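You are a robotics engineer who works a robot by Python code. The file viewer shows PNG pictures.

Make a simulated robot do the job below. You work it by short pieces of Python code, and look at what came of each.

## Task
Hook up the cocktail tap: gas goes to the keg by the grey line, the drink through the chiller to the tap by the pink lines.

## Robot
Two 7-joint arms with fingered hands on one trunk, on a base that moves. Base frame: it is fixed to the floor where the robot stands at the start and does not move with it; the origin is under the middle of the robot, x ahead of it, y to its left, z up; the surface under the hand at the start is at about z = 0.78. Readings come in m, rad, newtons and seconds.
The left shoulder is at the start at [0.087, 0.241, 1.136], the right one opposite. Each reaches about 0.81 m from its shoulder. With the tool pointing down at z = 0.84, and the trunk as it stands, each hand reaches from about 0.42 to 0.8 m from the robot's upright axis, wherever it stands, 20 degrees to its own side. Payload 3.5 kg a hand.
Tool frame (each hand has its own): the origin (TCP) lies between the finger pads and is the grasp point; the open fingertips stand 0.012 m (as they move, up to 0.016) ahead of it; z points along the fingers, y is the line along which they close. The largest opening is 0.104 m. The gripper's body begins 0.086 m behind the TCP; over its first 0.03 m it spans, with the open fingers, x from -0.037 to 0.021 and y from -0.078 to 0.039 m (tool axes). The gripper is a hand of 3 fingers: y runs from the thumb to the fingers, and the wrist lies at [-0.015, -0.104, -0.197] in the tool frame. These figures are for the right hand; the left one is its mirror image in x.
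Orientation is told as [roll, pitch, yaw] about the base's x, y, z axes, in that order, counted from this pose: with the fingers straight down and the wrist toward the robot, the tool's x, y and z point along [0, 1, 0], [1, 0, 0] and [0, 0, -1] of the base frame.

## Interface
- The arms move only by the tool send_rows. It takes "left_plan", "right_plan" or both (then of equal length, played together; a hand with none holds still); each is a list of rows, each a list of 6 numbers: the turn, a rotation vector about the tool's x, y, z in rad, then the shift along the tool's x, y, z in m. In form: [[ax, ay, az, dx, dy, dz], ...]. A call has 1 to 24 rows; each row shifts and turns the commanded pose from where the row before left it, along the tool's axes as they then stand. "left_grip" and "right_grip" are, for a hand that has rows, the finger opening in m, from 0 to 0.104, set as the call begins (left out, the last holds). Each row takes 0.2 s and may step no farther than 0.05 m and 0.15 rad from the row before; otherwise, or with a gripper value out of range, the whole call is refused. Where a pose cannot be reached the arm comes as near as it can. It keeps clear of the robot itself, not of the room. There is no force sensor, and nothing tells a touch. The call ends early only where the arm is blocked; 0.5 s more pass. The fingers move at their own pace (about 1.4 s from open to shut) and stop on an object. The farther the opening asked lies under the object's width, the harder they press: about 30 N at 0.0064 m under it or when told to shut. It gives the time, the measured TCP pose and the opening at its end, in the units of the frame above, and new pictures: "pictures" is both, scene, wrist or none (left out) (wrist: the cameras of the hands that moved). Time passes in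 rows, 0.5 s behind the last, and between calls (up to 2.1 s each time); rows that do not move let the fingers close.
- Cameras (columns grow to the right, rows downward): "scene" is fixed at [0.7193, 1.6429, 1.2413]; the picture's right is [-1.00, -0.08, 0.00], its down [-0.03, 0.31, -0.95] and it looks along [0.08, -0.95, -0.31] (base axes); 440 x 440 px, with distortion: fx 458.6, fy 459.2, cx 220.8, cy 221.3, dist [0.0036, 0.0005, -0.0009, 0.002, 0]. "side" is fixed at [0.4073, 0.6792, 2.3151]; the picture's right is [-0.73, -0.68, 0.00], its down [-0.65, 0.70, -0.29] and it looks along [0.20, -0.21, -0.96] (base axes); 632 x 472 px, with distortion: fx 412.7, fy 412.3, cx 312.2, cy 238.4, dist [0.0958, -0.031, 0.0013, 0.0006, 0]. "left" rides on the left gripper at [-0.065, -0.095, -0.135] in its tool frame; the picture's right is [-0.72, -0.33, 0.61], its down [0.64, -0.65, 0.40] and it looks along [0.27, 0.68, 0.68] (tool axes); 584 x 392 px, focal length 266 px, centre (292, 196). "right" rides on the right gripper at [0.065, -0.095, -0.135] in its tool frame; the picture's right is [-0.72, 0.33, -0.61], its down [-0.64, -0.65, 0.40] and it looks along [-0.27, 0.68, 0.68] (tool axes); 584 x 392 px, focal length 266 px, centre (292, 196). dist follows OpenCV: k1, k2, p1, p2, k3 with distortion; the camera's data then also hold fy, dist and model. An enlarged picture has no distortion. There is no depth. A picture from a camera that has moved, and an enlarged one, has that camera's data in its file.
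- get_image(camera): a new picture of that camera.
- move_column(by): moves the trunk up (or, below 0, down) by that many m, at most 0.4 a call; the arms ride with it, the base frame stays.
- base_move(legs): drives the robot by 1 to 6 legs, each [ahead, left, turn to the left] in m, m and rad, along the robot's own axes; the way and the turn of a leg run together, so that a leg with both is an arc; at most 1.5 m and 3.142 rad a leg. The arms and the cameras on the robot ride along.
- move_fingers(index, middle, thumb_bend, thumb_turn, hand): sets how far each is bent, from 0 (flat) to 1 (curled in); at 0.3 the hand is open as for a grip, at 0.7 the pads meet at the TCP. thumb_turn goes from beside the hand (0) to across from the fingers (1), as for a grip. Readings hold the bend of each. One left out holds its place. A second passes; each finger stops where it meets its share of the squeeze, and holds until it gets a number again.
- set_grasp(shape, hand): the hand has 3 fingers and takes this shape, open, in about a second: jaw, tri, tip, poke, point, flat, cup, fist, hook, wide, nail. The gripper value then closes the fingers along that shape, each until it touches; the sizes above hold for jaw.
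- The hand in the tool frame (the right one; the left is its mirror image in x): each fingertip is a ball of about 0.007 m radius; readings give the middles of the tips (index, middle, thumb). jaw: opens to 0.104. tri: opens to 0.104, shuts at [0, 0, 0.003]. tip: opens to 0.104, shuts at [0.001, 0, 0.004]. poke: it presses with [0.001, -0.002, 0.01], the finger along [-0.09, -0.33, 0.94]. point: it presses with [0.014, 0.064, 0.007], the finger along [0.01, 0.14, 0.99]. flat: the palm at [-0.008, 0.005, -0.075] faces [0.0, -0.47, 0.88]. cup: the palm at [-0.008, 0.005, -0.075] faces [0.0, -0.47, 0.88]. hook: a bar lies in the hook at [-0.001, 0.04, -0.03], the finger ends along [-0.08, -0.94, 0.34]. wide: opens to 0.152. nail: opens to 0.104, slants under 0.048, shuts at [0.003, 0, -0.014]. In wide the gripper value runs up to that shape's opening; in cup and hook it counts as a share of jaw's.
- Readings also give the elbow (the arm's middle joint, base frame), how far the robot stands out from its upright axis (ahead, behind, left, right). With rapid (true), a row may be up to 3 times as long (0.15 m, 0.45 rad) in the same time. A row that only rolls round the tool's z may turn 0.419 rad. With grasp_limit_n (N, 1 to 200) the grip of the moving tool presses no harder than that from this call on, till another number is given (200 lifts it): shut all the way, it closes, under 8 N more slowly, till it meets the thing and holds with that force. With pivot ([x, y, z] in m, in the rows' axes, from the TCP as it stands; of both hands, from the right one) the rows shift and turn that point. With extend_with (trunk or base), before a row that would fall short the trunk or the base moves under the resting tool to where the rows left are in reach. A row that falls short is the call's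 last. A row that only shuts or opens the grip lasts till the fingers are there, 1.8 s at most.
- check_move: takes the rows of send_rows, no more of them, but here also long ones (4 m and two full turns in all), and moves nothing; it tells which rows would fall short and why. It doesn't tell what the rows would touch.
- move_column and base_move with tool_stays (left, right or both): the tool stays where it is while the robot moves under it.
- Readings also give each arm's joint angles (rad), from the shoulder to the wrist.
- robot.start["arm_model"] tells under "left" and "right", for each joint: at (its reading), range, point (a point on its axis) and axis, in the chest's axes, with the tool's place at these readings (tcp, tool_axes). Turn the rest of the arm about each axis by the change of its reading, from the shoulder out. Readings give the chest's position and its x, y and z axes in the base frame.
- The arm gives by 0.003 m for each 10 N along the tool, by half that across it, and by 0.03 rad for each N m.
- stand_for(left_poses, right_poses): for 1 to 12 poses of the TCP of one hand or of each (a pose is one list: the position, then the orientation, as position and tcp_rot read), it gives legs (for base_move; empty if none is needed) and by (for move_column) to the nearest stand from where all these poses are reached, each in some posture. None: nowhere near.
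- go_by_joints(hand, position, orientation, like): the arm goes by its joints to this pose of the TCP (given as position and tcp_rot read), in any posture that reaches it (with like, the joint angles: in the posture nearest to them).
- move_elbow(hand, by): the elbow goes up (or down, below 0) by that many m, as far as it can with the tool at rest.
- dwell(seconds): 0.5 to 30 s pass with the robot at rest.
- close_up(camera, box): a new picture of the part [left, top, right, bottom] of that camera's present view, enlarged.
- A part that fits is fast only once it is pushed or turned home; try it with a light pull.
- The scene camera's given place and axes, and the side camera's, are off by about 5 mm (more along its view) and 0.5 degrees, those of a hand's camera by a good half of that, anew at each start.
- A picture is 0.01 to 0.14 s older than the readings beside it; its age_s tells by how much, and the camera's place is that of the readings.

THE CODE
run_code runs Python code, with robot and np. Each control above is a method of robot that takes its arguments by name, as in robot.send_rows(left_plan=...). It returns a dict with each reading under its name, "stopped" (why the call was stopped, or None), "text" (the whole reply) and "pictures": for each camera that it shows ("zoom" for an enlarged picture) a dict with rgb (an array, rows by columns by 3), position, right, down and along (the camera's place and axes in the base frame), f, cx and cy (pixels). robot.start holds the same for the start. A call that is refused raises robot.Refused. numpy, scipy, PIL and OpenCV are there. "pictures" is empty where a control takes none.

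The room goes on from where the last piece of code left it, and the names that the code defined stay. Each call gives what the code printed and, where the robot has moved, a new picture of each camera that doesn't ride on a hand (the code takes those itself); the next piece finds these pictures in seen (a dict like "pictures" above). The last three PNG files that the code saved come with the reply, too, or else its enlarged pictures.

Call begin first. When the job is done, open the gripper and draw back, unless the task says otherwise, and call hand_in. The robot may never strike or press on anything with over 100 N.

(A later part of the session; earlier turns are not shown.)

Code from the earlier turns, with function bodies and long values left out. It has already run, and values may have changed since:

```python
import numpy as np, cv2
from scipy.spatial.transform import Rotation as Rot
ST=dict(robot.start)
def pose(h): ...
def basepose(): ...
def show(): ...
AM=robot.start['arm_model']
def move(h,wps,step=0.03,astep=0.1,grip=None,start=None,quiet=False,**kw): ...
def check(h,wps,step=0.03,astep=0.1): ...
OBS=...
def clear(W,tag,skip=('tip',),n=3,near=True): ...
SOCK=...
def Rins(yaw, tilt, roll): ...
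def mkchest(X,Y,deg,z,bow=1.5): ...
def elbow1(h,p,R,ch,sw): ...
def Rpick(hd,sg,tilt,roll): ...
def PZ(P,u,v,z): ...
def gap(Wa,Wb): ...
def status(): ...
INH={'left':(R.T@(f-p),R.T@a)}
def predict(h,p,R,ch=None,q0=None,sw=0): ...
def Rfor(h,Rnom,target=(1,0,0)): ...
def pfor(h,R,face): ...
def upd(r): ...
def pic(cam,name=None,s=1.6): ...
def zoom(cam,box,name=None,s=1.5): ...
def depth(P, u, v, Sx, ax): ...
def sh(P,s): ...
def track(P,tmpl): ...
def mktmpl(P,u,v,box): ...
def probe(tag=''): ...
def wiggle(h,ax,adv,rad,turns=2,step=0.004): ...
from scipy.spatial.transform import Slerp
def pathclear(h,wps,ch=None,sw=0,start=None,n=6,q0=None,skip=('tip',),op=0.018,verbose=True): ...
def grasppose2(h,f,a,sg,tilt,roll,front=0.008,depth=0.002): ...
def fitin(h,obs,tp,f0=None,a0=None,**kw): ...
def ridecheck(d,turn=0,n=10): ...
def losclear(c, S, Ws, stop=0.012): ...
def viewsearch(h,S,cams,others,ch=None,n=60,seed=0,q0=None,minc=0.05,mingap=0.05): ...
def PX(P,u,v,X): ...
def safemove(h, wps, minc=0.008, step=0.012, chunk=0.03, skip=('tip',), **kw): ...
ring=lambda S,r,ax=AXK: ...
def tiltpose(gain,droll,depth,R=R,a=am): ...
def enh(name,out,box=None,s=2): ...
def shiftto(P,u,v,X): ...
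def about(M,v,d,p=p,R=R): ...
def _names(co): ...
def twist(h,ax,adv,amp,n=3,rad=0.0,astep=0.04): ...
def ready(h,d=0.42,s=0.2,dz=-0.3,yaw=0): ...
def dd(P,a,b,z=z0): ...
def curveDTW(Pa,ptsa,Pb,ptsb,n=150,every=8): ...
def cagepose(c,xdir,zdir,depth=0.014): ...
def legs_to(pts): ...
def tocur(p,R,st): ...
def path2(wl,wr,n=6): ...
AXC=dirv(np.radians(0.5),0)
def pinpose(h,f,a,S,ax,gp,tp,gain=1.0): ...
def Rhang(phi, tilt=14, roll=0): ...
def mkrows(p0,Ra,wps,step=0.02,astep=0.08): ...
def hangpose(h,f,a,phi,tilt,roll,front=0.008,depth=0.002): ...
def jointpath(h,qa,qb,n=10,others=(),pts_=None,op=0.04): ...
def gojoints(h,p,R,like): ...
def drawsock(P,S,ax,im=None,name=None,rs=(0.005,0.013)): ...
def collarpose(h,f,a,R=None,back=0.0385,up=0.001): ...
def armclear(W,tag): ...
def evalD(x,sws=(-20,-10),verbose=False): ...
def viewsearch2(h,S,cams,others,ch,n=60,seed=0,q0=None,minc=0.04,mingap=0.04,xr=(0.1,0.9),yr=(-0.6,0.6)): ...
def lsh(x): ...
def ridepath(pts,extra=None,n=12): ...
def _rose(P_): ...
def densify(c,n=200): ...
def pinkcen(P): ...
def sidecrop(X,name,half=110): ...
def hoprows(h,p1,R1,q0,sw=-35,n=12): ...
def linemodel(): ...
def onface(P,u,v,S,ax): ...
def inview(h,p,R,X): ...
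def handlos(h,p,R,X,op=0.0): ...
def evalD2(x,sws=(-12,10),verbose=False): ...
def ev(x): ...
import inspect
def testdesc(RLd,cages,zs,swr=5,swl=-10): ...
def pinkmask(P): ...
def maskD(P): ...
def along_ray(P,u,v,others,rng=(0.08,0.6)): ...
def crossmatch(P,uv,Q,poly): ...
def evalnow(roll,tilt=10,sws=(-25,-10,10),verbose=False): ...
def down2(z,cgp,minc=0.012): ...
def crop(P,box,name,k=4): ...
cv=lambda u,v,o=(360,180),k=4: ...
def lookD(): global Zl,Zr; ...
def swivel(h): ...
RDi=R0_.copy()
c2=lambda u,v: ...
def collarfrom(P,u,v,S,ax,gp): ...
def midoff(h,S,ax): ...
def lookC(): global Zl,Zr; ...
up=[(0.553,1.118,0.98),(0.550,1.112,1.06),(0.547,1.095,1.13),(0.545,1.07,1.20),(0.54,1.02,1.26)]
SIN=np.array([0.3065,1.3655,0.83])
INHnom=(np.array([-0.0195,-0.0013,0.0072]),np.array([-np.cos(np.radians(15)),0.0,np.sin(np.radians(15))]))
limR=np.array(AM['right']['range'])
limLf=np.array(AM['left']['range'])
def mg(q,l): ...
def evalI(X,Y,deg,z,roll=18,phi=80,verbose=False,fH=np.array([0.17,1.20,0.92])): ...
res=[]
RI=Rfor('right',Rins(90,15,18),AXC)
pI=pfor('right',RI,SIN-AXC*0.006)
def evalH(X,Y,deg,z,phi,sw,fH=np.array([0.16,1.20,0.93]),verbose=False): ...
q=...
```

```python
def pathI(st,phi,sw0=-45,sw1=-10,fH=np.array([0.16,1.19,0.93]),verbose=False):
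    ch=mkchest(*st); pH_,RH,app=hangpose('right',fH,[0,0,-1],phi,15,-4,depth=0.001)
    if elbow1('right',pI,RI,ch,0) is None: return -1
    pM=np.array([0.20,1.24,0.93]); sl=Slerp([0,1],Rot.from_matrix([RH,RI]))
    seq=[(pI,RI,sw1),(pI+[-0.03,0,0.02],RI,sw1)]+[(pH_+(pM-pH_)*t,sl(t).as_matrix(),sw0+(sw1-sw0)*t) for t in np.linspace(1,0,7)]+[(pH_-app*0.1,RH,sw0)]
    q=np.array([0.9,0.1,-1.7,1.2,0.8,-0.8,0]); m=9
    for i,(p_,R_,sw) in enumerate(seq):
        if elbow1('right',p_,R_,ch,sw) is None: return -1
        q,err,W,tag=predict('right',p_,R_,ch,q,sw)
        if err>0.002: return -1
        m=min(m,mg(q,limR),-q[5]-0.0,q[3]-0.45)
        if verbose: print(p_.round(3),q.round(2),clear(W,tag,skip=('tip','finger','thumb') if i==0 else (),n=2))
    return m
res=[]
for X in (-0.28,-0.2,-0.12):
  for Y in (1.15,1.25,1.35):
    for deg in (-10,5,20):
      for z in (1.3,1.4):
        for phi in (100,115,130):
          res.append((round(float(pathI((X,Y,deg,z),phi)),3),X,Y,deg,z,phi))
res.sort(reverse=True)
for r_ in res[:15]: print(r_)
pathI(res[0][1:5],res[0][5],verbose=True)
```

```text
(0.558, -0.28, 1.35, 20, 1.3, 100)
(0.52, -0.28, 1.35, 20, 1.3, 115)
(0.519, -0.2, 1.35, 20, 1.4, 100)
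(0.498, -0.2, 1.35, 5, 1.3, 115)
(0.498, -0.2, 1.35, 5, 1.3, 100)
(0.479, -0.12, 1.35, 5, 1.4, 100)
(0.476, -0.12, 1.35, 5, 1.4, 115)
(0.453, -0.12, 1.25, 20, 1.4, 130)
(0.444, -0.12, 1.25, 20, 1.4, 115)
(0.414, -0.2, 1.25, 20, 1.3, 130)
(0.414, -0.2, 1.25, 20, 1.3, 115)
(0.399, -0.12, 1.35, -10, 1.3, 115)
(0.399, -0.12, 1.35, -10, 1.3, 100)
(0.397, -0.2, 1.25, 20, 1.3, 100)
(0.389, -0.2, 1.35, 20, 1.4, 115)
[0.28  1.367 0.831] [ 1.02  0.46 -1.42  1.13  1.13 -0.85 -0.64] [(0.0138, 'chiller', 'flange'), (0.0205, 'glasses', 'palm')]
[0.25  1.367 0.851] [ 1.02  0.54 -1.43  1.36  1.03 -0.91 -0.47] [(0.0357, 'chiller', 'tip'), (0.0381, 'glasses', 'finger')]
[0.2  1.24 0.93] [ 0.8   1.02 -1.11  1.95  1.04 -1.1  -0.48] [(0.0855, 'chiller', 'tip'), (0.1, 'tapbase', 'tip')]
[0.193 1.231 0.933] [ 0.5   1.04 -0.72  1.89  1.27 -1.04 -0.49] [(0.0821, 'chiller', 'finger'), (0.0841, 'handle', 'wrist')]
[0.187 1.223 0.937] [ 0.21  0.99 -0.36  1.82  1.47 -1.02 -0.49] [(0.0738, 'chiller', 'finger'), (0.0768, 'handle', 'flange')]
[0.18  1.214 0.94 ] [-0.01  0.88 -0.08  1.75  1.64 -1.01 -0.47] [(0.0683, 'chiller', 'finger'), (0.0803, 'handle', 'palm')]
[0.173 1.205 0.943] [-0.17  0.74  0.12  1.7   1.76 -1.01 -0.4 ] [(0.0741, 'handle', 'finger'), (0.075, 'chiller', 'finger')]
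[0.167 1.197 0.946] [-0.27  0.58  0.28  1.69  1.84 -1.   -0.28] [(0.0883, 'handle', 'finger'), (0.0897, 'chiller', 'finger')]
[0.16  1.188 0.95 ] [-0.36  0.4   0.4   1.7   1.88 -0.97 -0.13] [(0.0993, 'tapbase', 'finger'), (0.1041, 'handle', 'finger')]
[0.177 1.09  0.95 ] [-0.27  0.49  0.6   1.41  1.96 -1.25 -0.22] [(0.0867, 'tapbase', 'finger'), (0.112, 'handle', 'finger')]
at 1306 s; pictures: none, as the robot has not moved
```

```python
def leftI(st,hd=10,tilt=10,verbose=False):
    ch=mkchest(*st); m=9
    for pl_ in ((0.18,1.22,1.03),(0.33,1.21,1.15)):
        RL_=Rpick(hd,-1,tilt,0); best=-1
        if elbow1('left',np.array(pl_),RL_,ch,-10) is None: return -1
        for sw in (0,25):
            q,err,Wl,tag=predict('left',np.array(pl_),RL_,ch,[1.4,0,-1.7,1.5,1.3,-0.8,0],sw)
            if err<0.002: best=max(best,min(mg(q,limLf)+0.15,q[3]-0.35))
            if verbose: print(pl_,sw,q.round(2),round(err,3),clear(Wl,tag,skip=(),n=1))
        m=min(m,best)
    return m
res=[]
for X in (-0.26,-0.2,-0.14):
  for Y in (1.28,1.35,1.42):
    for deg in (-5,5,15):
      for z in (1.32,1.4):
        l_=leftI((X,Y,deg,z))
        if l_<0.1: continue
        for phi in (75,90):
          r_=float(pathI((X,Y,deg,z),phi)); res.append((round(min(r_,l_),3),round(r_,2),round(float(l_),2),X,Y,deg,z,phi))
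res.sort(reverse=True)
for r_ in res[:12]: print(r_)
ch=mkchest(-0.2,1.35,5,1.35)
for tilt in (12,15,18):
    INH['right']=(INHnom[0],np.array([-np.cos(np.radians(tilt)),0.0,np.sin(np.radians(tilt))]))
    for roll in (10,18,26,34):
        R_=Rfor('right',Rins(90,tilt,roll),AXC); p_=pfor('right',R_,SIN-AXC*0.006); q,err,W,tag=predict('right',p_,R_,ch,[0.9,0.3,-1.5,1.2,1,-0.8,-0.4],-10); print(tilt,roll,clear(W,tag,skip=('tip','finger','thumb'),n=3),clear(W,tag,skip=('tip',),n=2))
INH['right']=INHnom
```

```text
(0.452, 0.45, 0.68, -0.14, 1.35, -5, 1.32, 90)
(np.float64(0.451), 0.54, 0.45, -0.14, 1.42, -5, 1.4, 90)
(np.float64(0.451), 0.54, 0.45, -0.14, 1.42, -5, 1.4, 75)
(np.float64(0.45), 0.54, 0.45, -0.14, 1.35, 5, 1.4, 90)
(0.427, 0.43, 0.46, -0.14, 1.42, -5, 1.32, 90)
(0.427, 0.43, 0.46, -0.14, 1.42, -5, 1.32, 75)
(0.405, 0.4, 0.62, -0.14, 1.28, 5, 1.32, 90)
(0.384, 0.38, 0.43, -0.14, 1.28, 15, 1.4, 90)
(0.383, 0.38, 0.68, -0.14, 1.35, -5, 1.32, 75)
(0.382, 0.38, 0.45, -0.14, 1.35, 5, 1.4, 75)
(0.327, 0.33, 0.45, -0.14, 1.35, 5, 1.32, 90)
(0.325, 0.33, 0.56, -0.2, 1.28, 5, 1.32, 90)
12 10 [(0.0057, 'chiller', 'flange'), (0.0264, 'glasses', 'palm'), (0.0995, 'handle', 'fore')] [(0.0057, 'chiller', 'flange'), (0.0139, 'glasses', 'finger')]
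12 18 [(0.0077, 'chiller', 'flange'), (0.0173, 'glasses', 'palm'), (0.1068, 'counter', 'palm')] [(0.0058, 'chiller', 'finger'), (0.0092, 'glasses', 'finger')]
12 26 [(0.0085, 'chiller', 'flange'), (0.0114, 'glasses', 'palm'), (0.0991, 'counter', 'palm')] [(0.0058, 'chiller', 'finger'), (0.007, 'glasses', 'finger')]
12 34 [(0.0072, 'chiller', 'flange'), (0.0103, 'glasses', 'palm'), (0.0902, 'counter', 'palm')] [(0.0057, 'chiller', 'finger'), (0.0058, 'glasses', 'finger')]
15 10 [(0.0123, 'chiller', 'flange'), (0.0287, 'glasses', 'palm'), (0.1038, 'handle', 'fore')] [(0.0061, 'chiller', 'finger'), (0.0154, 'glasses', 'finger')]
15 18 [(0.0138, 'chiller', 'flange'), (0.0205, 'glasses', 'palm'), (0.1042, 'counter', 'palm')] [(0.0061, 'chiller', 'finger'), (0.0121, 'glasses', 'finger')]
15 26 [(0.0145, 'chiller', 'flange'), (0.0155, 'glasses', 'palm'), (0.0967, 'counter', 'palm')] [(0.0061, 'chiller', 'finger'), (0.0098, 'glasses', 'finger')]
15 34 [(0.0135, 'chiller', 'flange'), (0.0148, 'glasses', 'palm'), (0.088, 'counter', 'palm')] [(0.006, 'chiller', 'finger'), (0.0087, 'glasses', 'finger')]
18 10 [(0.0191, 'chiller', 'flange'), (0.0312, 'glasses', 'palm'), (0.1076, 'counter', 'palm')] [(0.0063, 'chiller', 'finger'), (0.0166, 'glasses', 'finger')]
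18 18 [(0.0201, 'chiller', 'flange'), (0.024, 'glasses', 'palm'), (0.1015, 'counter', 'palm')] [(0.0063, 'chiller', 'finger'), (0.0142, 'glasses', 'finger')]
18 26 [(0.0197, 'glasses', 'palm'), (0.0207, 'chiller', 'flange'), (0.0941, 'counter', 'palm')] [(0.0063, 'chiller', 'finger'), (0.0122, 'glasses', 'finger')]
18 34 [(0.0193, 'glasses', 'palm'), (0.0202, 'chiller', 'flange'), (0.0856, 'counter', 'palm')] [(0.0063, 'chiller', 'finger'), (0.011, 'glasses', 'finger')]
at 1306 s; pictures: none, as the robot has not moved
```

```python
print([o for o in OBS if 'glass' in str(o)] if isinstance(OBS,list) else OBS['glasses'])
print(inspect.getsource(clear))
wp=[(np.array([0.53,1.04,1.235]),RDi),(np.array([0.50,0.90,1.25]),Rot.from_euler('z',-15,degrees=True).as_matrix()@RDi)]
pathclear('right',wp,sw=0,skip=()); check('right',wp)
Zs=zoom('side',[0,300,150,450],'a.png',1.5)
```

```text
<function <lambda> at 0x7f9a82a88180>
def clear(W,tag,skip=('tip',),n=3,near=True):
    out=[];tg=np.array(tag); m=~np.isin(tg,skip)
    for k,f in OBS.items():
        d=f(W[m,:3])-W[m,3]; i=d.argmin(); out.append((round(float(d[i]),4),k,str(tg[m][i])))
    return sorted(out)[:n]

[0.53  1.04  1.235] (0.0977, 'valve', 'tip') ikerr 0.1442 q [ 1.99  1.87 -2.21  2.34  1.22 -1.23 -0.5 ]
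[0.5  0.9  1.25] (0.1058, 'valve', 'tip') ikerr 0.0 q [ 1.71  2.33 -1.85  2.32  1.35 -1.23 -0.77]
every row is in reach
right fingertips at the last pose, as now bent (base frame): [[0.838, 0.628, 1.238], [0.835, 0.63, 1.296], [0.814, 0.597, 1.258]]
at 1306 s; pictures: scene, side, a.png
```

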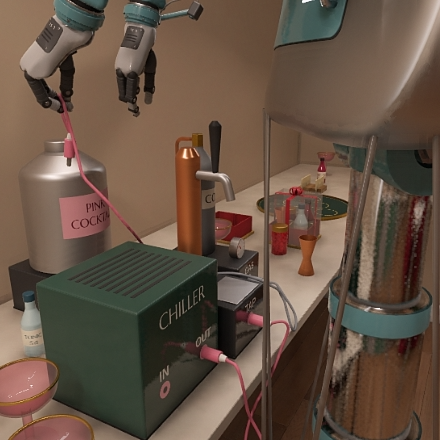

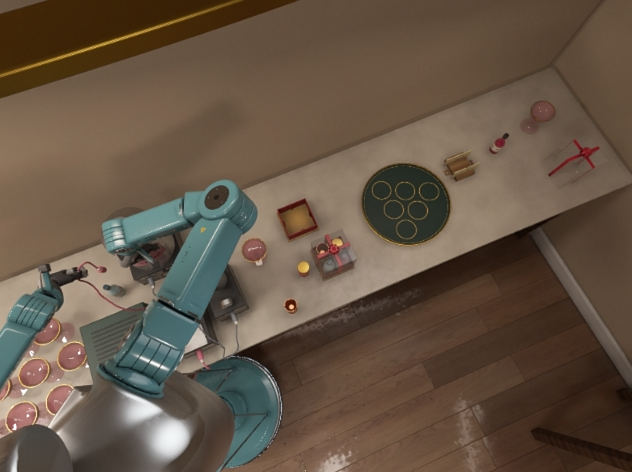

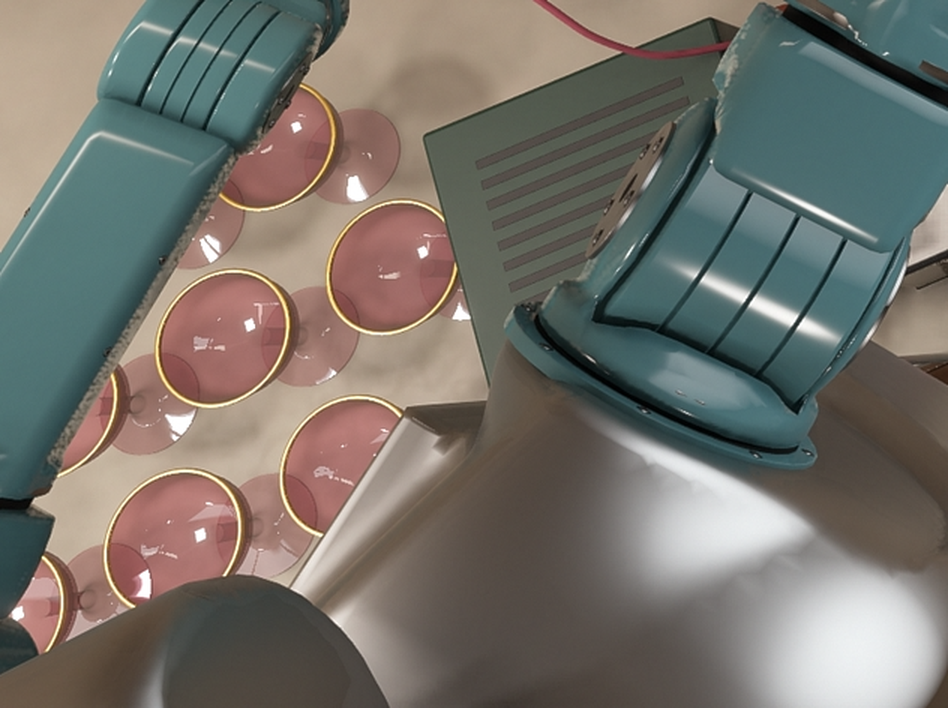

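```python
ft=PZ(Zs,310,336,0.783); zz=min(np.arange(0.85,0.95,0.001),key=lambda z:np.linalg.norm(PZ(Zs,224,338,z)[:2]-ft[:2])); print(ft,zz,np.linalg.norm(PZ(Zs,157,338,zz)-PZ(Zs,292,338,zz))/2)
for uv in [(350,466),(394,266),(177,540),(224,338)]: print(uv,PZ(Zs,*uv,zz))
print(PZ(Zs,425,136,0.97))
for p_ in [(0.28,1.43,0.85),(0.25,1.43,0.85),(0.3,1.42,0.95)]: print(p_,OBS['glasses'](np.array([p_])))
wp=[(np.array([0.55,1.05,1.225]),RDi),(np.array([0.57,0.95,1.235]),Rot.from_euler('z',-10,degrees=True).as_matrix()@RDi),(np.array([0.60,0.82,1.24]),Rot.from_euler('z',-25,degrees=True).as_matrix()@RDi)]
o=pathclear('right',wp,sw=-5,skip=()); t=check('right',wp)
```

```text
[0.4308 1.6114 0.783 ] 0.883 0.04624281382094556
(350, 466) [0.3156 1.5515 0.883 ]
(394, 266) [0.4315 1.4934 0.883 ]
(177, 540) [0.3149 1.6684 0.883 ]
(224, 338) [0.4302 1.6119 0.883 ]
[0.4841 1.4116 0.97  ]
(0.28, 1.43, 0.85) [0.02]
(0.25, 1.43, 0.85) [0.05]
(0.3, 1.42, 0.95) [0.0608]
[0.55  1.05  1.225] (0.0973, 'valve', 'tip') ikerr 0.1792 q [ 2.35  1.87 -2.53  2.26  1.19 -1.29 -0.54]
[0.57  0.95  1.235] (0.0972, 'valve', 'tip') ikerr 0.0 q [ 1.99  2.06 -2.09  2.13  1.3  -1.28 -0.74]
[0.6  0.82 1.24] (0.1094, 'valve', 'finger') ikerr 0.0 q [ 1.9   2.14 -1.92  1.78  1.4  -1.27 -0.94]
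every row is in reach
right fingertips at the last pose, as now bent (base frame): [[0.899, 0.512, 1.228], [0.896, 0.515, 1.286], [0.87, 0.486, 1.248]]
at 1306 s; pictures: scene, side
```

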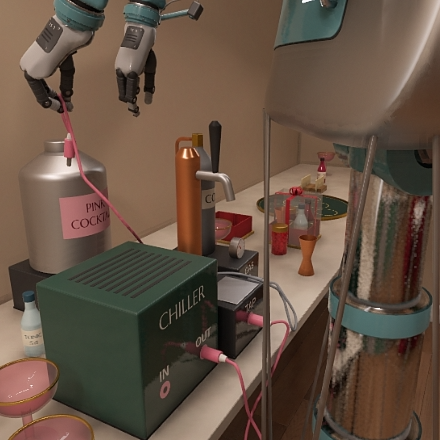

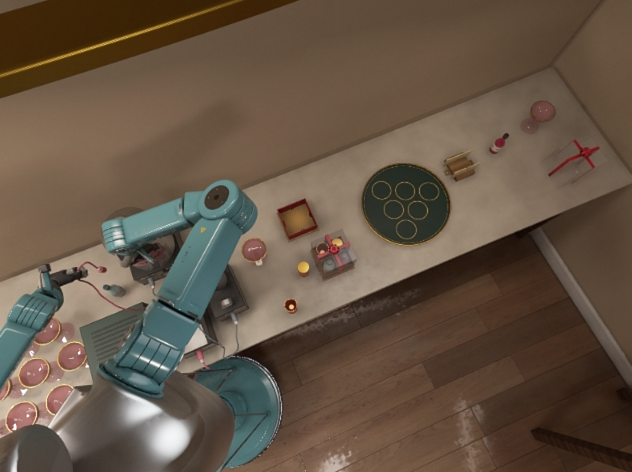

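```python
GL=np.array([(0.316,1.551),(0.315,1.668),(0.315,1.785),(0.431,1.493),(0.430,1.611),(0.43,1.73),(0.546,1.55),(0.546,1.67)])
def _gl(Pn):
    dr=np.maximum(np.min(np.linalg.norm(Pn[:,None,:2]-GL[None],axis=2),axis=1)-0.052,0); dz=np.maximum(np.maximum(Pn[:,2]-0.895,0.78-Pn[:,2]),0); return np.hypot(dr,dz)
OBS['glasses']=_gl
upd(robot.move_elbow(hand='right',by=-0.10)); print(np.round(ST['right_joint angles'],2),swivel('right'))
t=check('right',wp)
if 'every row' in t: move('right',wp,step=0.025,astep=0.08)
show(); status()
```

```text
[-0.32  1.18  0.11  2.21  1.03 -1.36 -0.48] (np.float64(0.0009338118882852092), -12)
every row is in reach
right fingertips at the last pose, as now bent (base frame): [[0.898, 0.512, 1.228], [0.895, 0.515, 1.287], [0.869, 0.486, 1.249]]
right at [0.5999 0.8202 1.2405] err mm [ 0.1 -0.2 -0.5] rot err 0.16 open 0.0288 q [-0.76  0.87  1.11  1.78  1.17 -1.59 -1.03]
t 1311.4 base [ 0.0616  1.2229 39.1969] chest [0.0636 1.2203 1.5299] travel [-0.624, 0.13]
left [0.5571 1.263  1.2049] rpy [-35.8  25.   60. ] open 0.0 elbow [0.2072 1.4624 1.427 ] q [ 1.18 -0.39 -1.63  0.99  0.78 -1.06  2.25]
right [0.5999 0.8202 1.2405] rpy [-13.3  26.1  66.8] open 0.0288 elbow [0.301  0.7814 1.397 ] q [-0.76  0.87  1.11  1.78  1.17 -1.59 -1.03]
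L [(0.127, 'kegtop', 'finger'), (0.1403, 'keg', 'finger')] R [(0.1738, 'valve', 'finger'), (0.19, 'wall', 'finger')] arms gap 0.25
at 1312 s; pictures: scene, side
```

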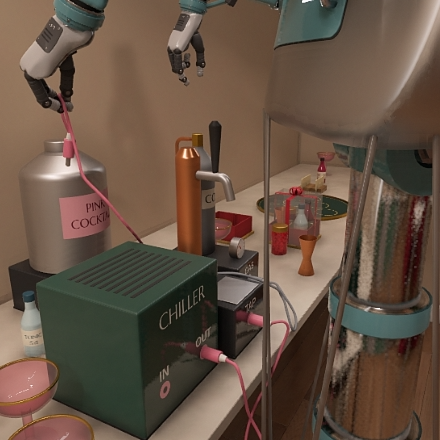

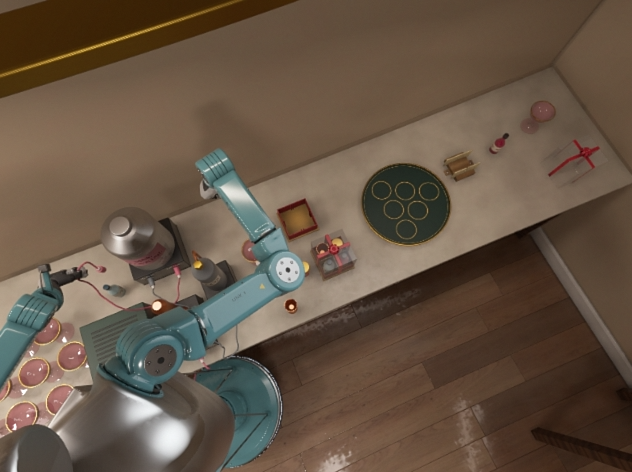

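```python
wl=[(np.array([0.52,1.26,1.225]),Rpick(125,-1,-25,15)),(np.array([0.47,1.25,1.235]),Rpick(90,-1,-10,0)),(np.array([0.44,1.235,1.23]),Rpick(50,-1,0,-5)),(np.array([0.42,1.22,1.22]),Rpick(20,-1,5,-5))]
pathclear('left',wl,sw=20,skip=()); t=check('left',wl)
```

```text
[0.52  1.26  1.225] (0.1283, 'kegtop', 'tip') ikerr 0.0402 q [ 1.57 -0.38 -1.98  1.17  1.24 -0.84  1.92]
[0.47  1.25  1.235] (0.137, 'tower', 'tip') ikerr 0.0 q [ 1.63 -0.29 -1.96  1.49  0.97 -0.81  1.52]
[0.44  1.235 1.23 ] (0.1138, 'tower', 'tip') ikerr 0.0 q [ 1.62 -0.21 -1.99  1.56  1.1  -0.51  0.74]
[0.42 1.22 1.22] (0.0838, 'handle2', 'finger') ikerr 0.0 q [ 1.59 -0.23 -2.    1.45  1.87 -0.42 -0.45]
every row is in reach
left fingertips at the last pose, as now bent (base frame): [[0.878, 0.935, 1.215], [0.895, 0.939, 1.217], [0.885, 0.94, 1.217]]
at 1313 s; pictures: scene, side
```

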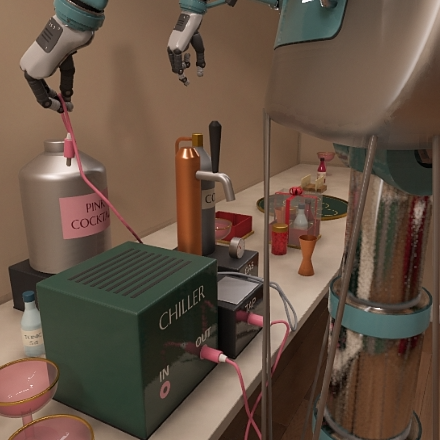

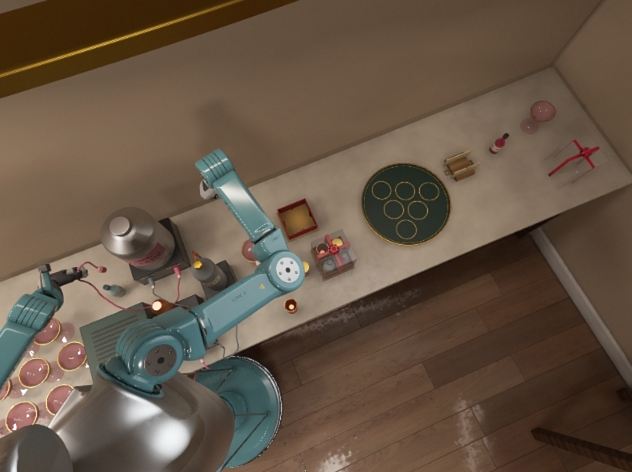

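```python
move('left',wl[:2],step=0.01,astep=0.06); pic('scene','a.png'); pic('left','b.png'); status()
```

```text
left at [0.4696 1.2483 1.2362] err mm [ 0.4  1.7 -1.2] rot err 0.28 open 0.0 q [ 1.26 -0.2  -1.62  1.5   0.75 -1.12  1.21]
L [(0.1419, 'tower', 'thumb'), (0.1439, 'handle2', 'thumb')] R [(0.1726, 'valve', 'finger'), (0.19, 'wall', 'finger')] arms gap 0.18
at 1318 s; pictures: scene, side, a.png, b.png
```

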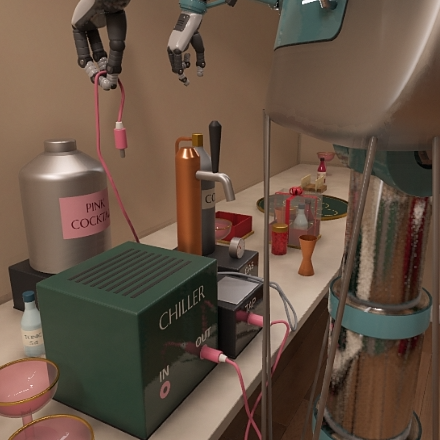

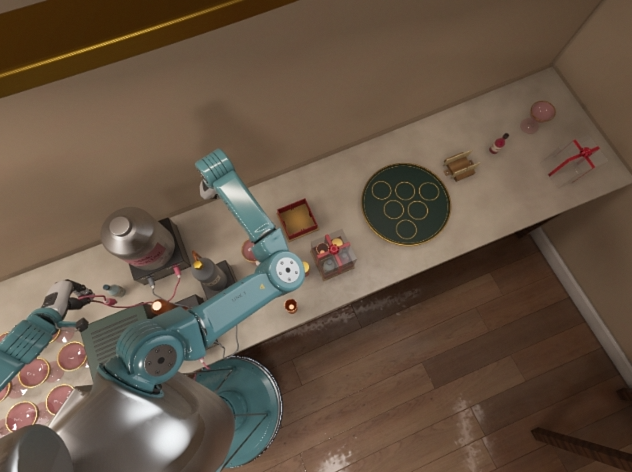

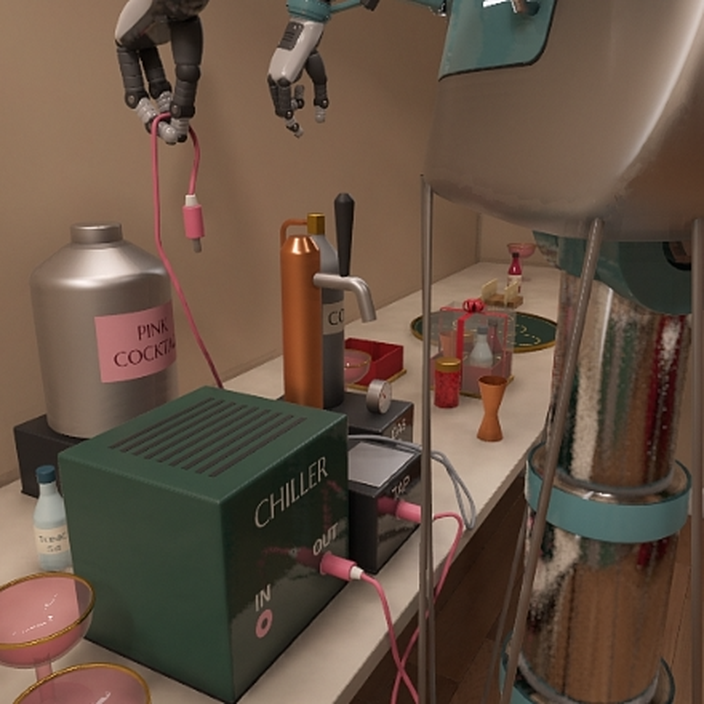

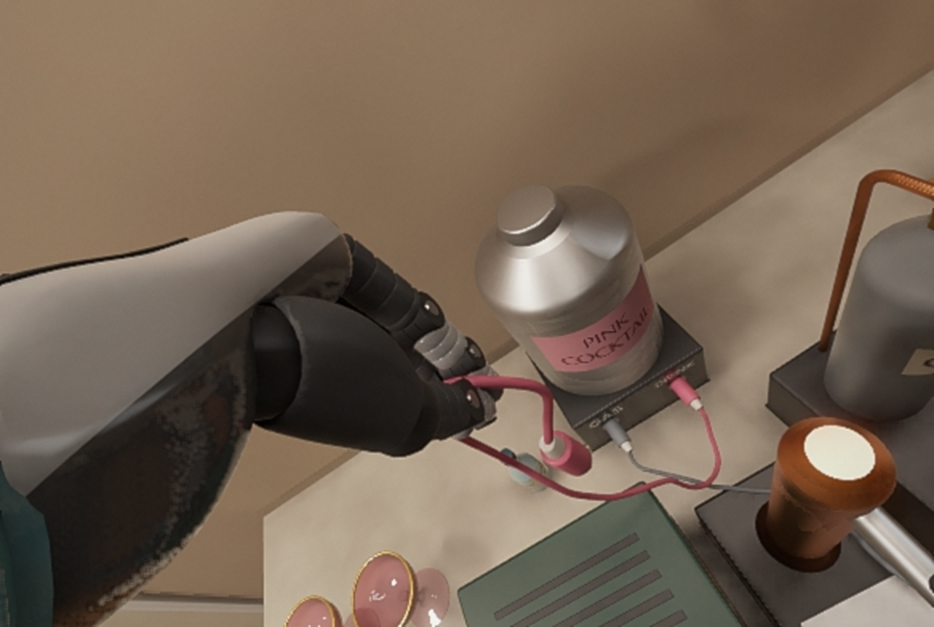

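```python
wl=[(np.array([0.46,1.225,1.235]),Rpick(50,-1,0,-5)),(np.array([0.44,1.198,1.235]),Rpick(15,-1,0,-5))]
pathclear('left',wl,sw=10,skip=()); t=check('left',wl)
if 'every row' in t: move('left',wl,step=0.01,astep=0.06)
pic('scene','a.png'); pic('left','b.png'); status()
```

```text
[0.46  1.225 1.235] (0.1183, 'tower', 'tip') ikerr 0.0 q [ 1.51 -0.23 -1.86  1.45  1.17 -0.61  0.55]
[0.44  1.198 1.235] (0.0929, 'handle2', 'tip') ikerr 0.0 q [ 1.48 -0.33 -1.86  1.17  2.1  -0.69 -0.78]
every row is in reach
left fingertips at the last pose, as now bent (base frame): [[0.888, 0.909, 1.229], [0.905, 0.911, 1.23], [0.895, 0.913, 1.231]]
left at [0.4388 1.1994 1.2333] err mm [ 1.2 -1.4  1.7] rot err 0.43 open 0.0 q [ 1.22 -0.3  -1.54  1.17  1.64 -0.94 -0.67]
L [(0.0928, 'handle2', 'finger'), (0.1018, 'tower', 'finger')] R [(0.1725, 'valve', 'finger'), (0.19, 'wall', 'finger')] arms gap 0.241
at 1324 s; pictures: scene, side, a.png, b.png
```

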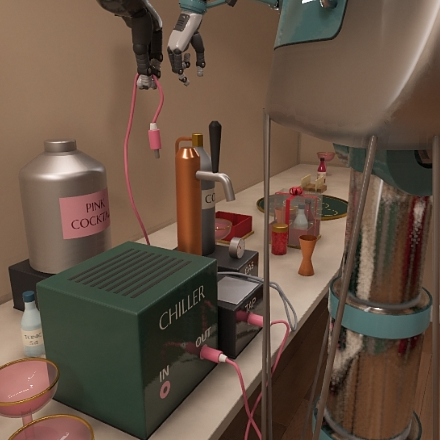

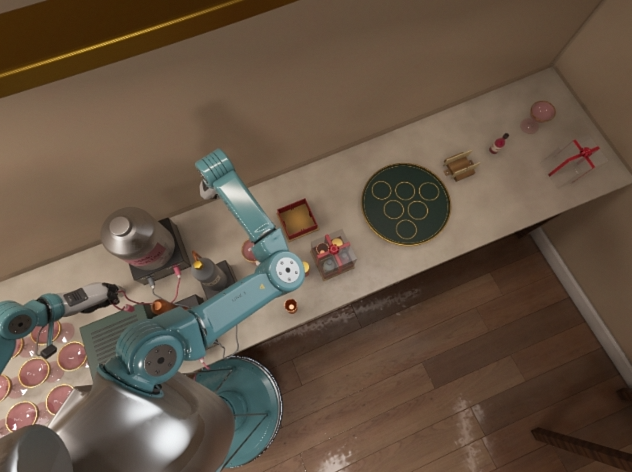

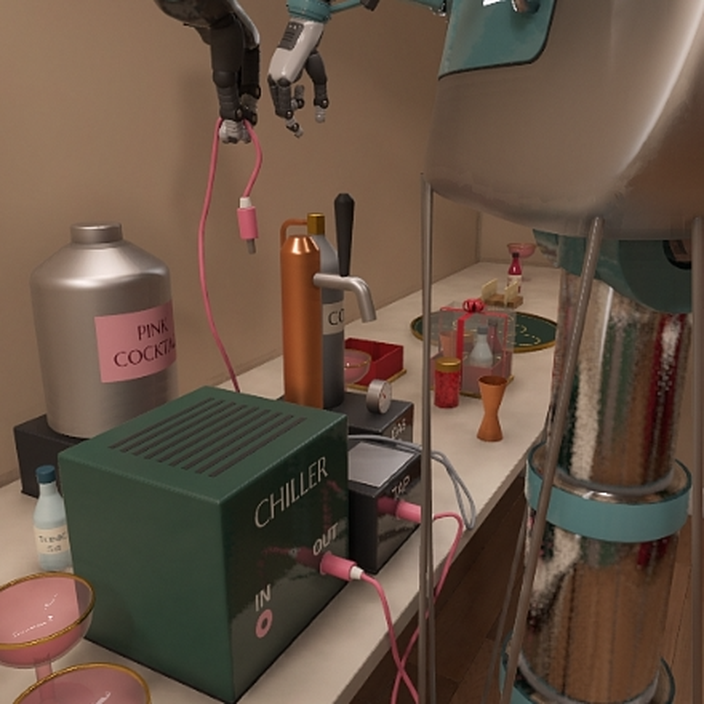

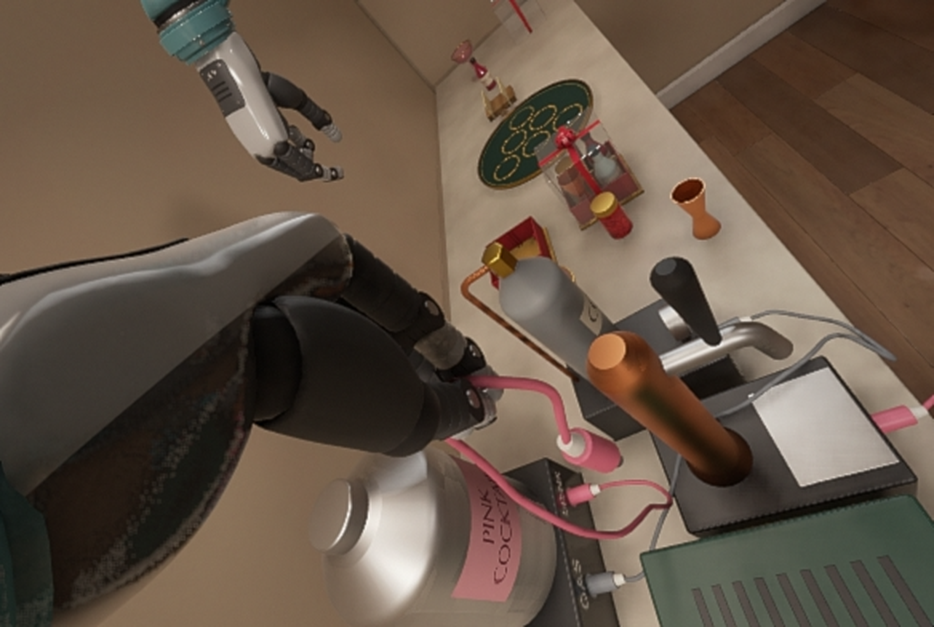

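```python
Ps=pic('scene'); Pl=pic('left')
lp=np.array([(450,443),(520,500),(570,530),(610,537),(640,513),(668,500),(655,485),(600,487)])/1.6
for uv in [(203,225),(200,275),(210,330),(235,388)]: print(uv,crossmatch(Ps,(uv[0]/1.6,uv[1]/1.6),Pl,lp))
def arcleg(X,Y,deg):
    # one leg whose way and turn run together
    b=basepose(); d=np.array([X,Y])-b[:2]; dt=np.radians(deg)-b[2]; c,s=np.cos(b[2]+dt/2),np.sin(b[2]+dt/2)
    k=1 if abs(dt)<1e-3 else (dt/2)/np.sin(dt/2)
    return [[float(k*(c*d[0]+s*d[1])),float(k*(-s*d[0]+c*d[1])),float(dt)]]
pL,RLn=pose('left')
for st in [(-0.01,1.25,24,1.53),(-0.05,1.27,20,1.53)]:
    q,err,W,tag=predict('left',pL,RLn,mkchest(*st),None,10); print(st,q.round(2),round(err,4),elbow1('left',pL,RLn,mkchest(*st),0) is not None)
print(legs_to([(-0.01,1.25,24)]))
```

```text
(203, 225) (array([0.479, 1.212, 1.143]), np.float64(0.1))
(200, 275) (array([0.484, 1.215, 1.091]), np.float64(0.1))
(210, 330) (array([0.476, 1.215, 1.033]), np.float64(0.1))
(235, 388) (array([0.492, 1.159, 0.947]), np.float64(0.0))
(-0.01, 1.25, 24, 1.53) [ 1.49 -0.26 -1.85  0.98  2.12 -0.69 -0.76] 0.0 True
(-0.05, 1.27, 20, 1.53) [ 1.28 -0.37 -1.41  0.65  1.7  -0.95 -0.84] 0.0 False
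[[-0.038376215720723986, 0.06626208833517175, 0.0], [0.0, 0.0, -0.265235987755983]]
at 1325 s; pictures: none, as the robot has not moved
```

```python
RLn=Rpick(12,-1,0,-3)
wl=[(np.array([0.395,1.198,1.225]),RLn)]
pathclear('left',wl,sw=5,skip=()); t=check('left',wl)
if 'every row' in t:
    move('left',wl,step=0.01,astep=0.06)
    r=upd(robot.base_move(legs=legs_to([(-0.03,1.26,22)]),tool_stays='left')); print(r['stopped']); show(); status()
pic('scene','a.png'); pic('left','b.png');
```

```text
[0.395 1.198 1.225] (0.0597, 'handle2', 'tip') ikerr 0.0 q [ 1.44 -0.25 -1.82  1.38  1.86 -0.72 -0.6 ]
every row is in reach
left fingertips at the last pose, as now bent (base frame): [[0.847, 0.926, 1.221], [0.865, 0.927, 1.222], [0.855, 0.93, 1.223]]
left at [0.3948 1.1981 1.2243] err mm [ 0.2 -0.1  0.7] rot err 0.36 open 0.0 q [ 1.24 -0.22 -1.61  1.38  1.59 -0.93 -0.56]
None
t 1327.8 base [ 0.021   1.2363 39.025 ] chest [0.0229 1.2368 1.5295] travel [-0.624, 0.13]
left [0.3963 1.1968 1.2236] rpy [  0.2  -2.5 -77.9] open 0.0 elbow [0.1702 1.4854 1.4378] q [ 1.22 -0.38 -1.56  1.09  1.64 -0.97 -0.71]
right [0.5586 0.8372 1.2401] rpy [-13.4  26.1  66.8] open 0.0288 elbow [0.2598 0.8014 1.3938] q [-0.76  0.87  1.11  1.79  1.17 -1.59 -1.03]
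L [(0.0589, 'handle2', 'finger'), (0.0899, 'tower', 'finger')] R [(0.1534, 'valve', 'finger'), (0.1718, 'pipe', 'finger')] arms gap 0.225
at 1329 s; pictures: scene, side, a.png, b.png
```

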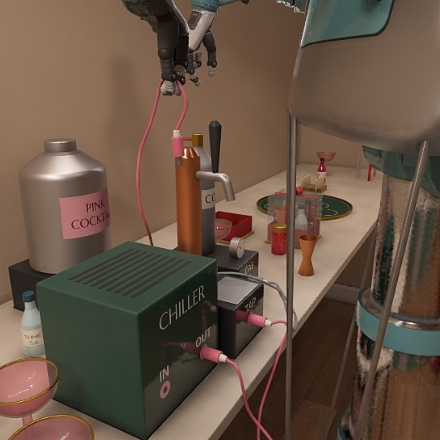

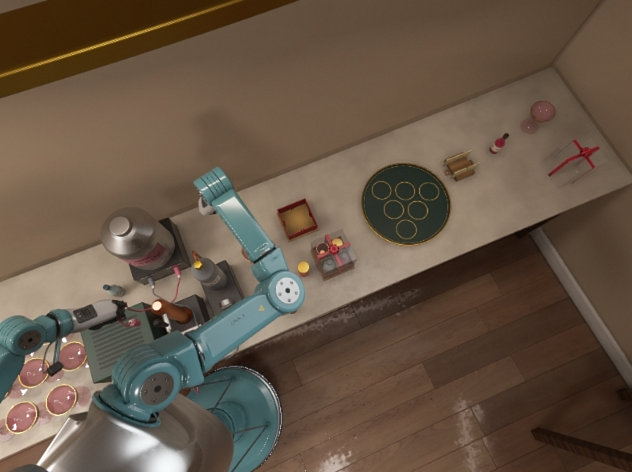

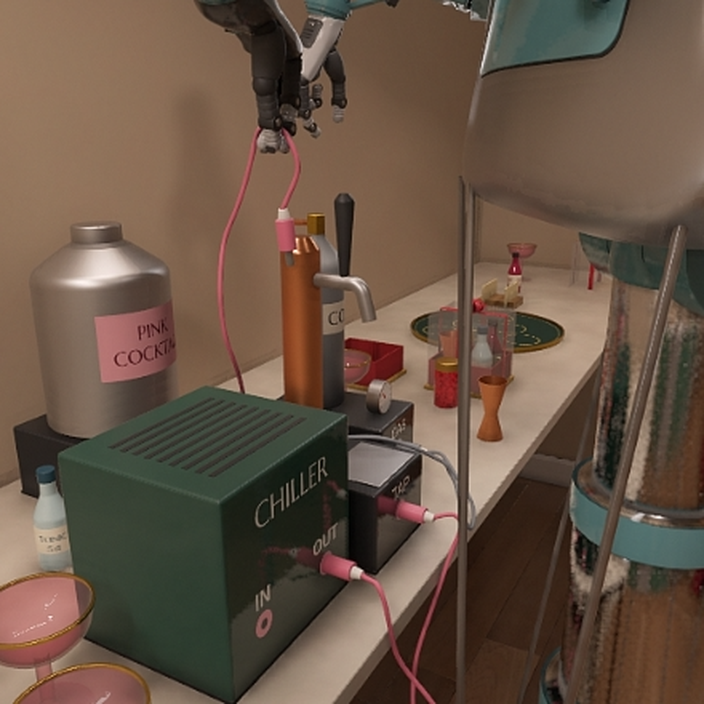

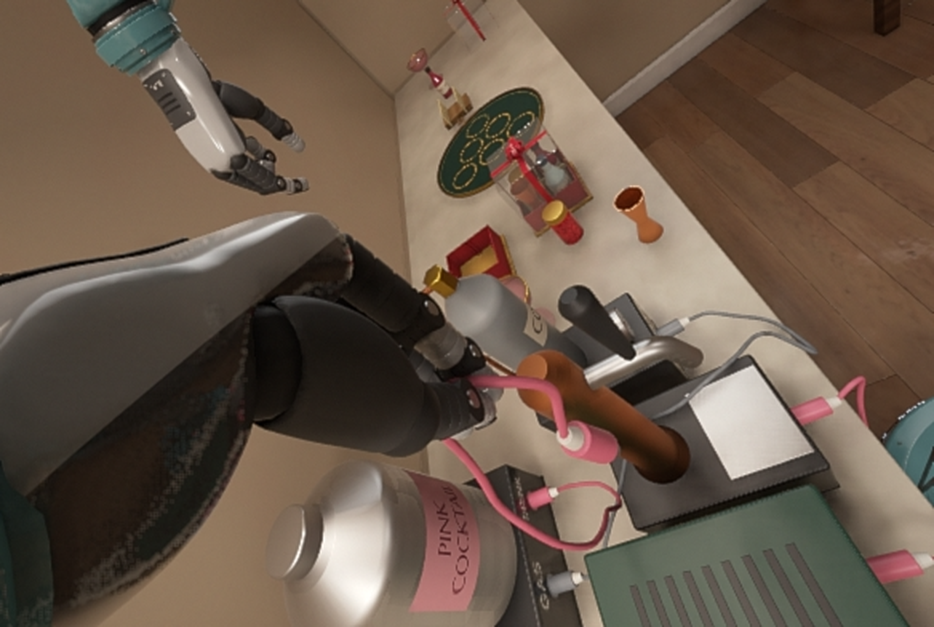

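```python
r=upd(robot.base_move(legs=[[0.0,0.0,float(np.radians(-20))]],tool_stays='left')); print(r['stopped'],r['text'][:200]); show()
r=upd(robot.base_move(legs=legs_to([(-0.03,1.26,np.degrees(basepose()[2]))]),tool_stays='left')); print(r['stopped']); show(); status()
pic('scene','a.png'); pic('left','b.png');
```

```text
None time: 1333.6
left_position: [0.8543, 0.9298, 1.2243]
left_tcp_rot: [0.009, -0.045, -1.78]
left_opening: 0.0
left_shape: jaw
left_bend: [0.7, 0.72, 0.7, 1.0]
left_fingertips: [[-0.0062, 0.0041, 0.005],
t 1333.6 base [ 0.0187  1.234  19.6017] chest [0.0218 1.2369 1.532 ] travel [-0.625, 0.129]
left [0.396  1.199  1.2243] rpy [  0.5  -2.6 -77.7] open 0.0 elbow [0.2375 1.5535 1.4394] q [ 1.27  0.04 -1.59  1.49  1.46 -0.85 -0.32]
right [0.393  0.6797 1.24  ] rpy [-13.5  26.2  47.1] open 0.0288 elbow [0.098  0.7468 1.3975] q [-0.76  0.87  1.11  1.78  1.17 -1.58 -1.03]
None
t 1335.7 base [-0.0299  1.2611 19.3153] chest [-0.0263  1.2625  1.532 ] travel [-0.625, 0.129]
left [0.3961 1.1987 1.224 ] rpy [  0.4  -2.6 -77.7] open 0.0 elbow [0.2015 1.522  1.4404] q [ 1.25 -0.14 -1.52  1.14  1.57 -0.9  -0.53]
right [0.3437 0.7046 1.2406] rpy [-13.4  26.3  47.2] open 0.0288 elbow [0.0495 0.772  1.3958] q [-0.76  0.87  1.11  1.78  1.17 -1.58 -1.03]
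L [(0.0601, 'handle2', 'finger'), (0.0908, 'tower', 'finger')] R [(0.2764, 'valve', 'finger'), (0.2773, 'co2', 'finger')] arms gap 0.309
at 1336 s; pictures: scene, side, a.png, b.png
```

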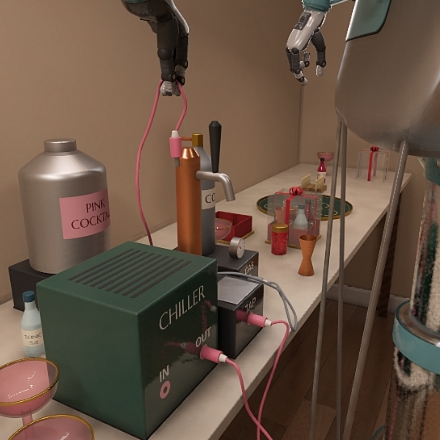

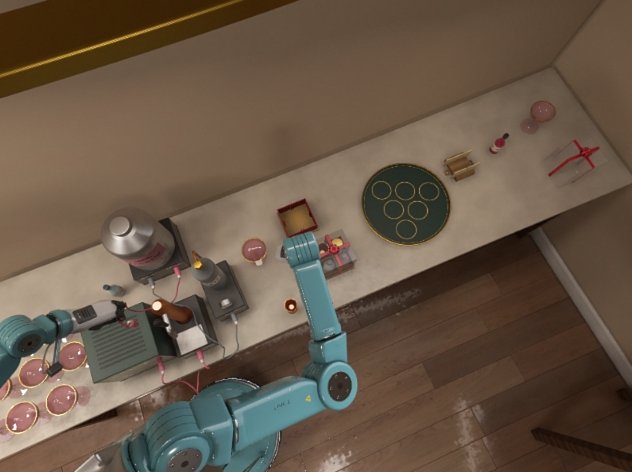

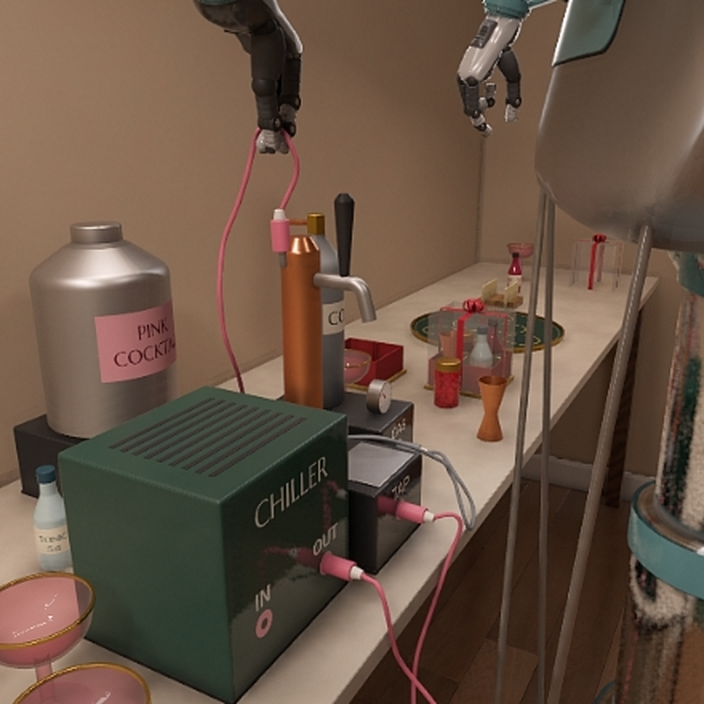

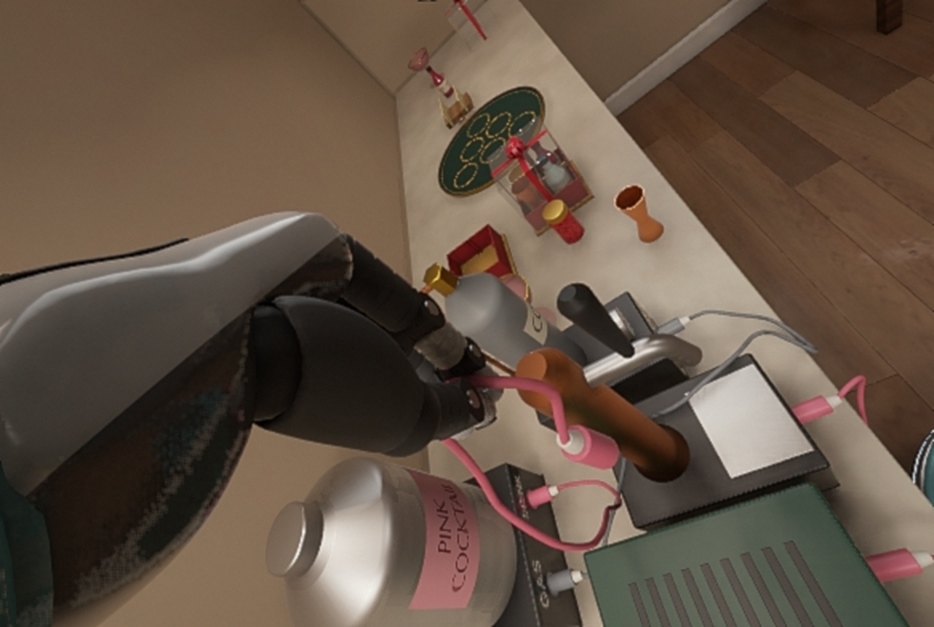

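```python
wl=[(np.array([0.335,1.20,1.195]),RLn),(np.array([0.28,1.198,1.15]),RLn)]
o=pathclear('left',wl,sw=0,skip=()); t=check('left',wl)
if 'every row' in t and min(x[0][0] for x in o)>0.02:
    move('left',wl,step=0.008,astep=0.06)
    r=upd(robot.base_move(legs=[[0.0,0.0,float(np.radians(3)-basepose()[2])]],tool_stays='left')); print(r['stopped'])
    r=upd(robot.base_move(legs=legs_to([(-0.12,1.30,np.degrees(basepose()[2]))]),tool_stays='left')); print(r['stopped']); show(); status()
pic('scene','a.png'); pic('left','b.png');
```

```text
[0.335 1.2   1.195] (0.0319, 'handle2', 'finger') ikerr 0.0 q [ 1.34 -0.04 -1.78  1.44  1.53 -0.66 -0.27]
[0.28  1.198 1.15 ] (0.0287, 'handle2', 'finger') ikerr 0.0 q [ 1.26  0.   -1.89  1.6   1.23 -0.58 -0.  ]
every row is in reach
left fingertips at the last pose, as now bent (base frame): [[0.741, 0.975, 1.147], [0.758, 0.976, 1.147], [0.749, 0.978, 1.148]]
left at [0.2801 1.1986 1.1511] err mm [-0.1 -0.6 -1.1] rot err 0.46 open 0.0 q [ 1.12  0.04 -1.72  1.61  1.18 -0.74 -0.1 ]
None
None
t 1347.8 base [-0.1148  1.2992  3.2152] chest [-0.1149  1.3001  1.5309] travel [-0.624, 0.13]
left [0.2812 1.198  1.1505] rpy [ -0.1  -3.3 -78.3] open 0.0 elbow [0.1629 1.5639 1.4017] q [ 1.13  0.13 -1.61  1.4   1.26 -0.71 -0.16]
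right [0.0854 0.662  1.2409] rpy [-13.5  26.   30.9] open 0.0288 elbow [-0.1802  0.8092  1.3944] q [-0.76  0.87  1.11  1.79  1.17 -1.59 -1.03]
L [(0.0439, 'handle2', 'finger'), (0.0643, 'handle', 'finger')] R [(0.3863, 'gift', 'finger'), (0.4011, 'jigger', 'finger')] arms gap 0.362
at 1348 s; pictures: scene, side, a.png, b.png
```

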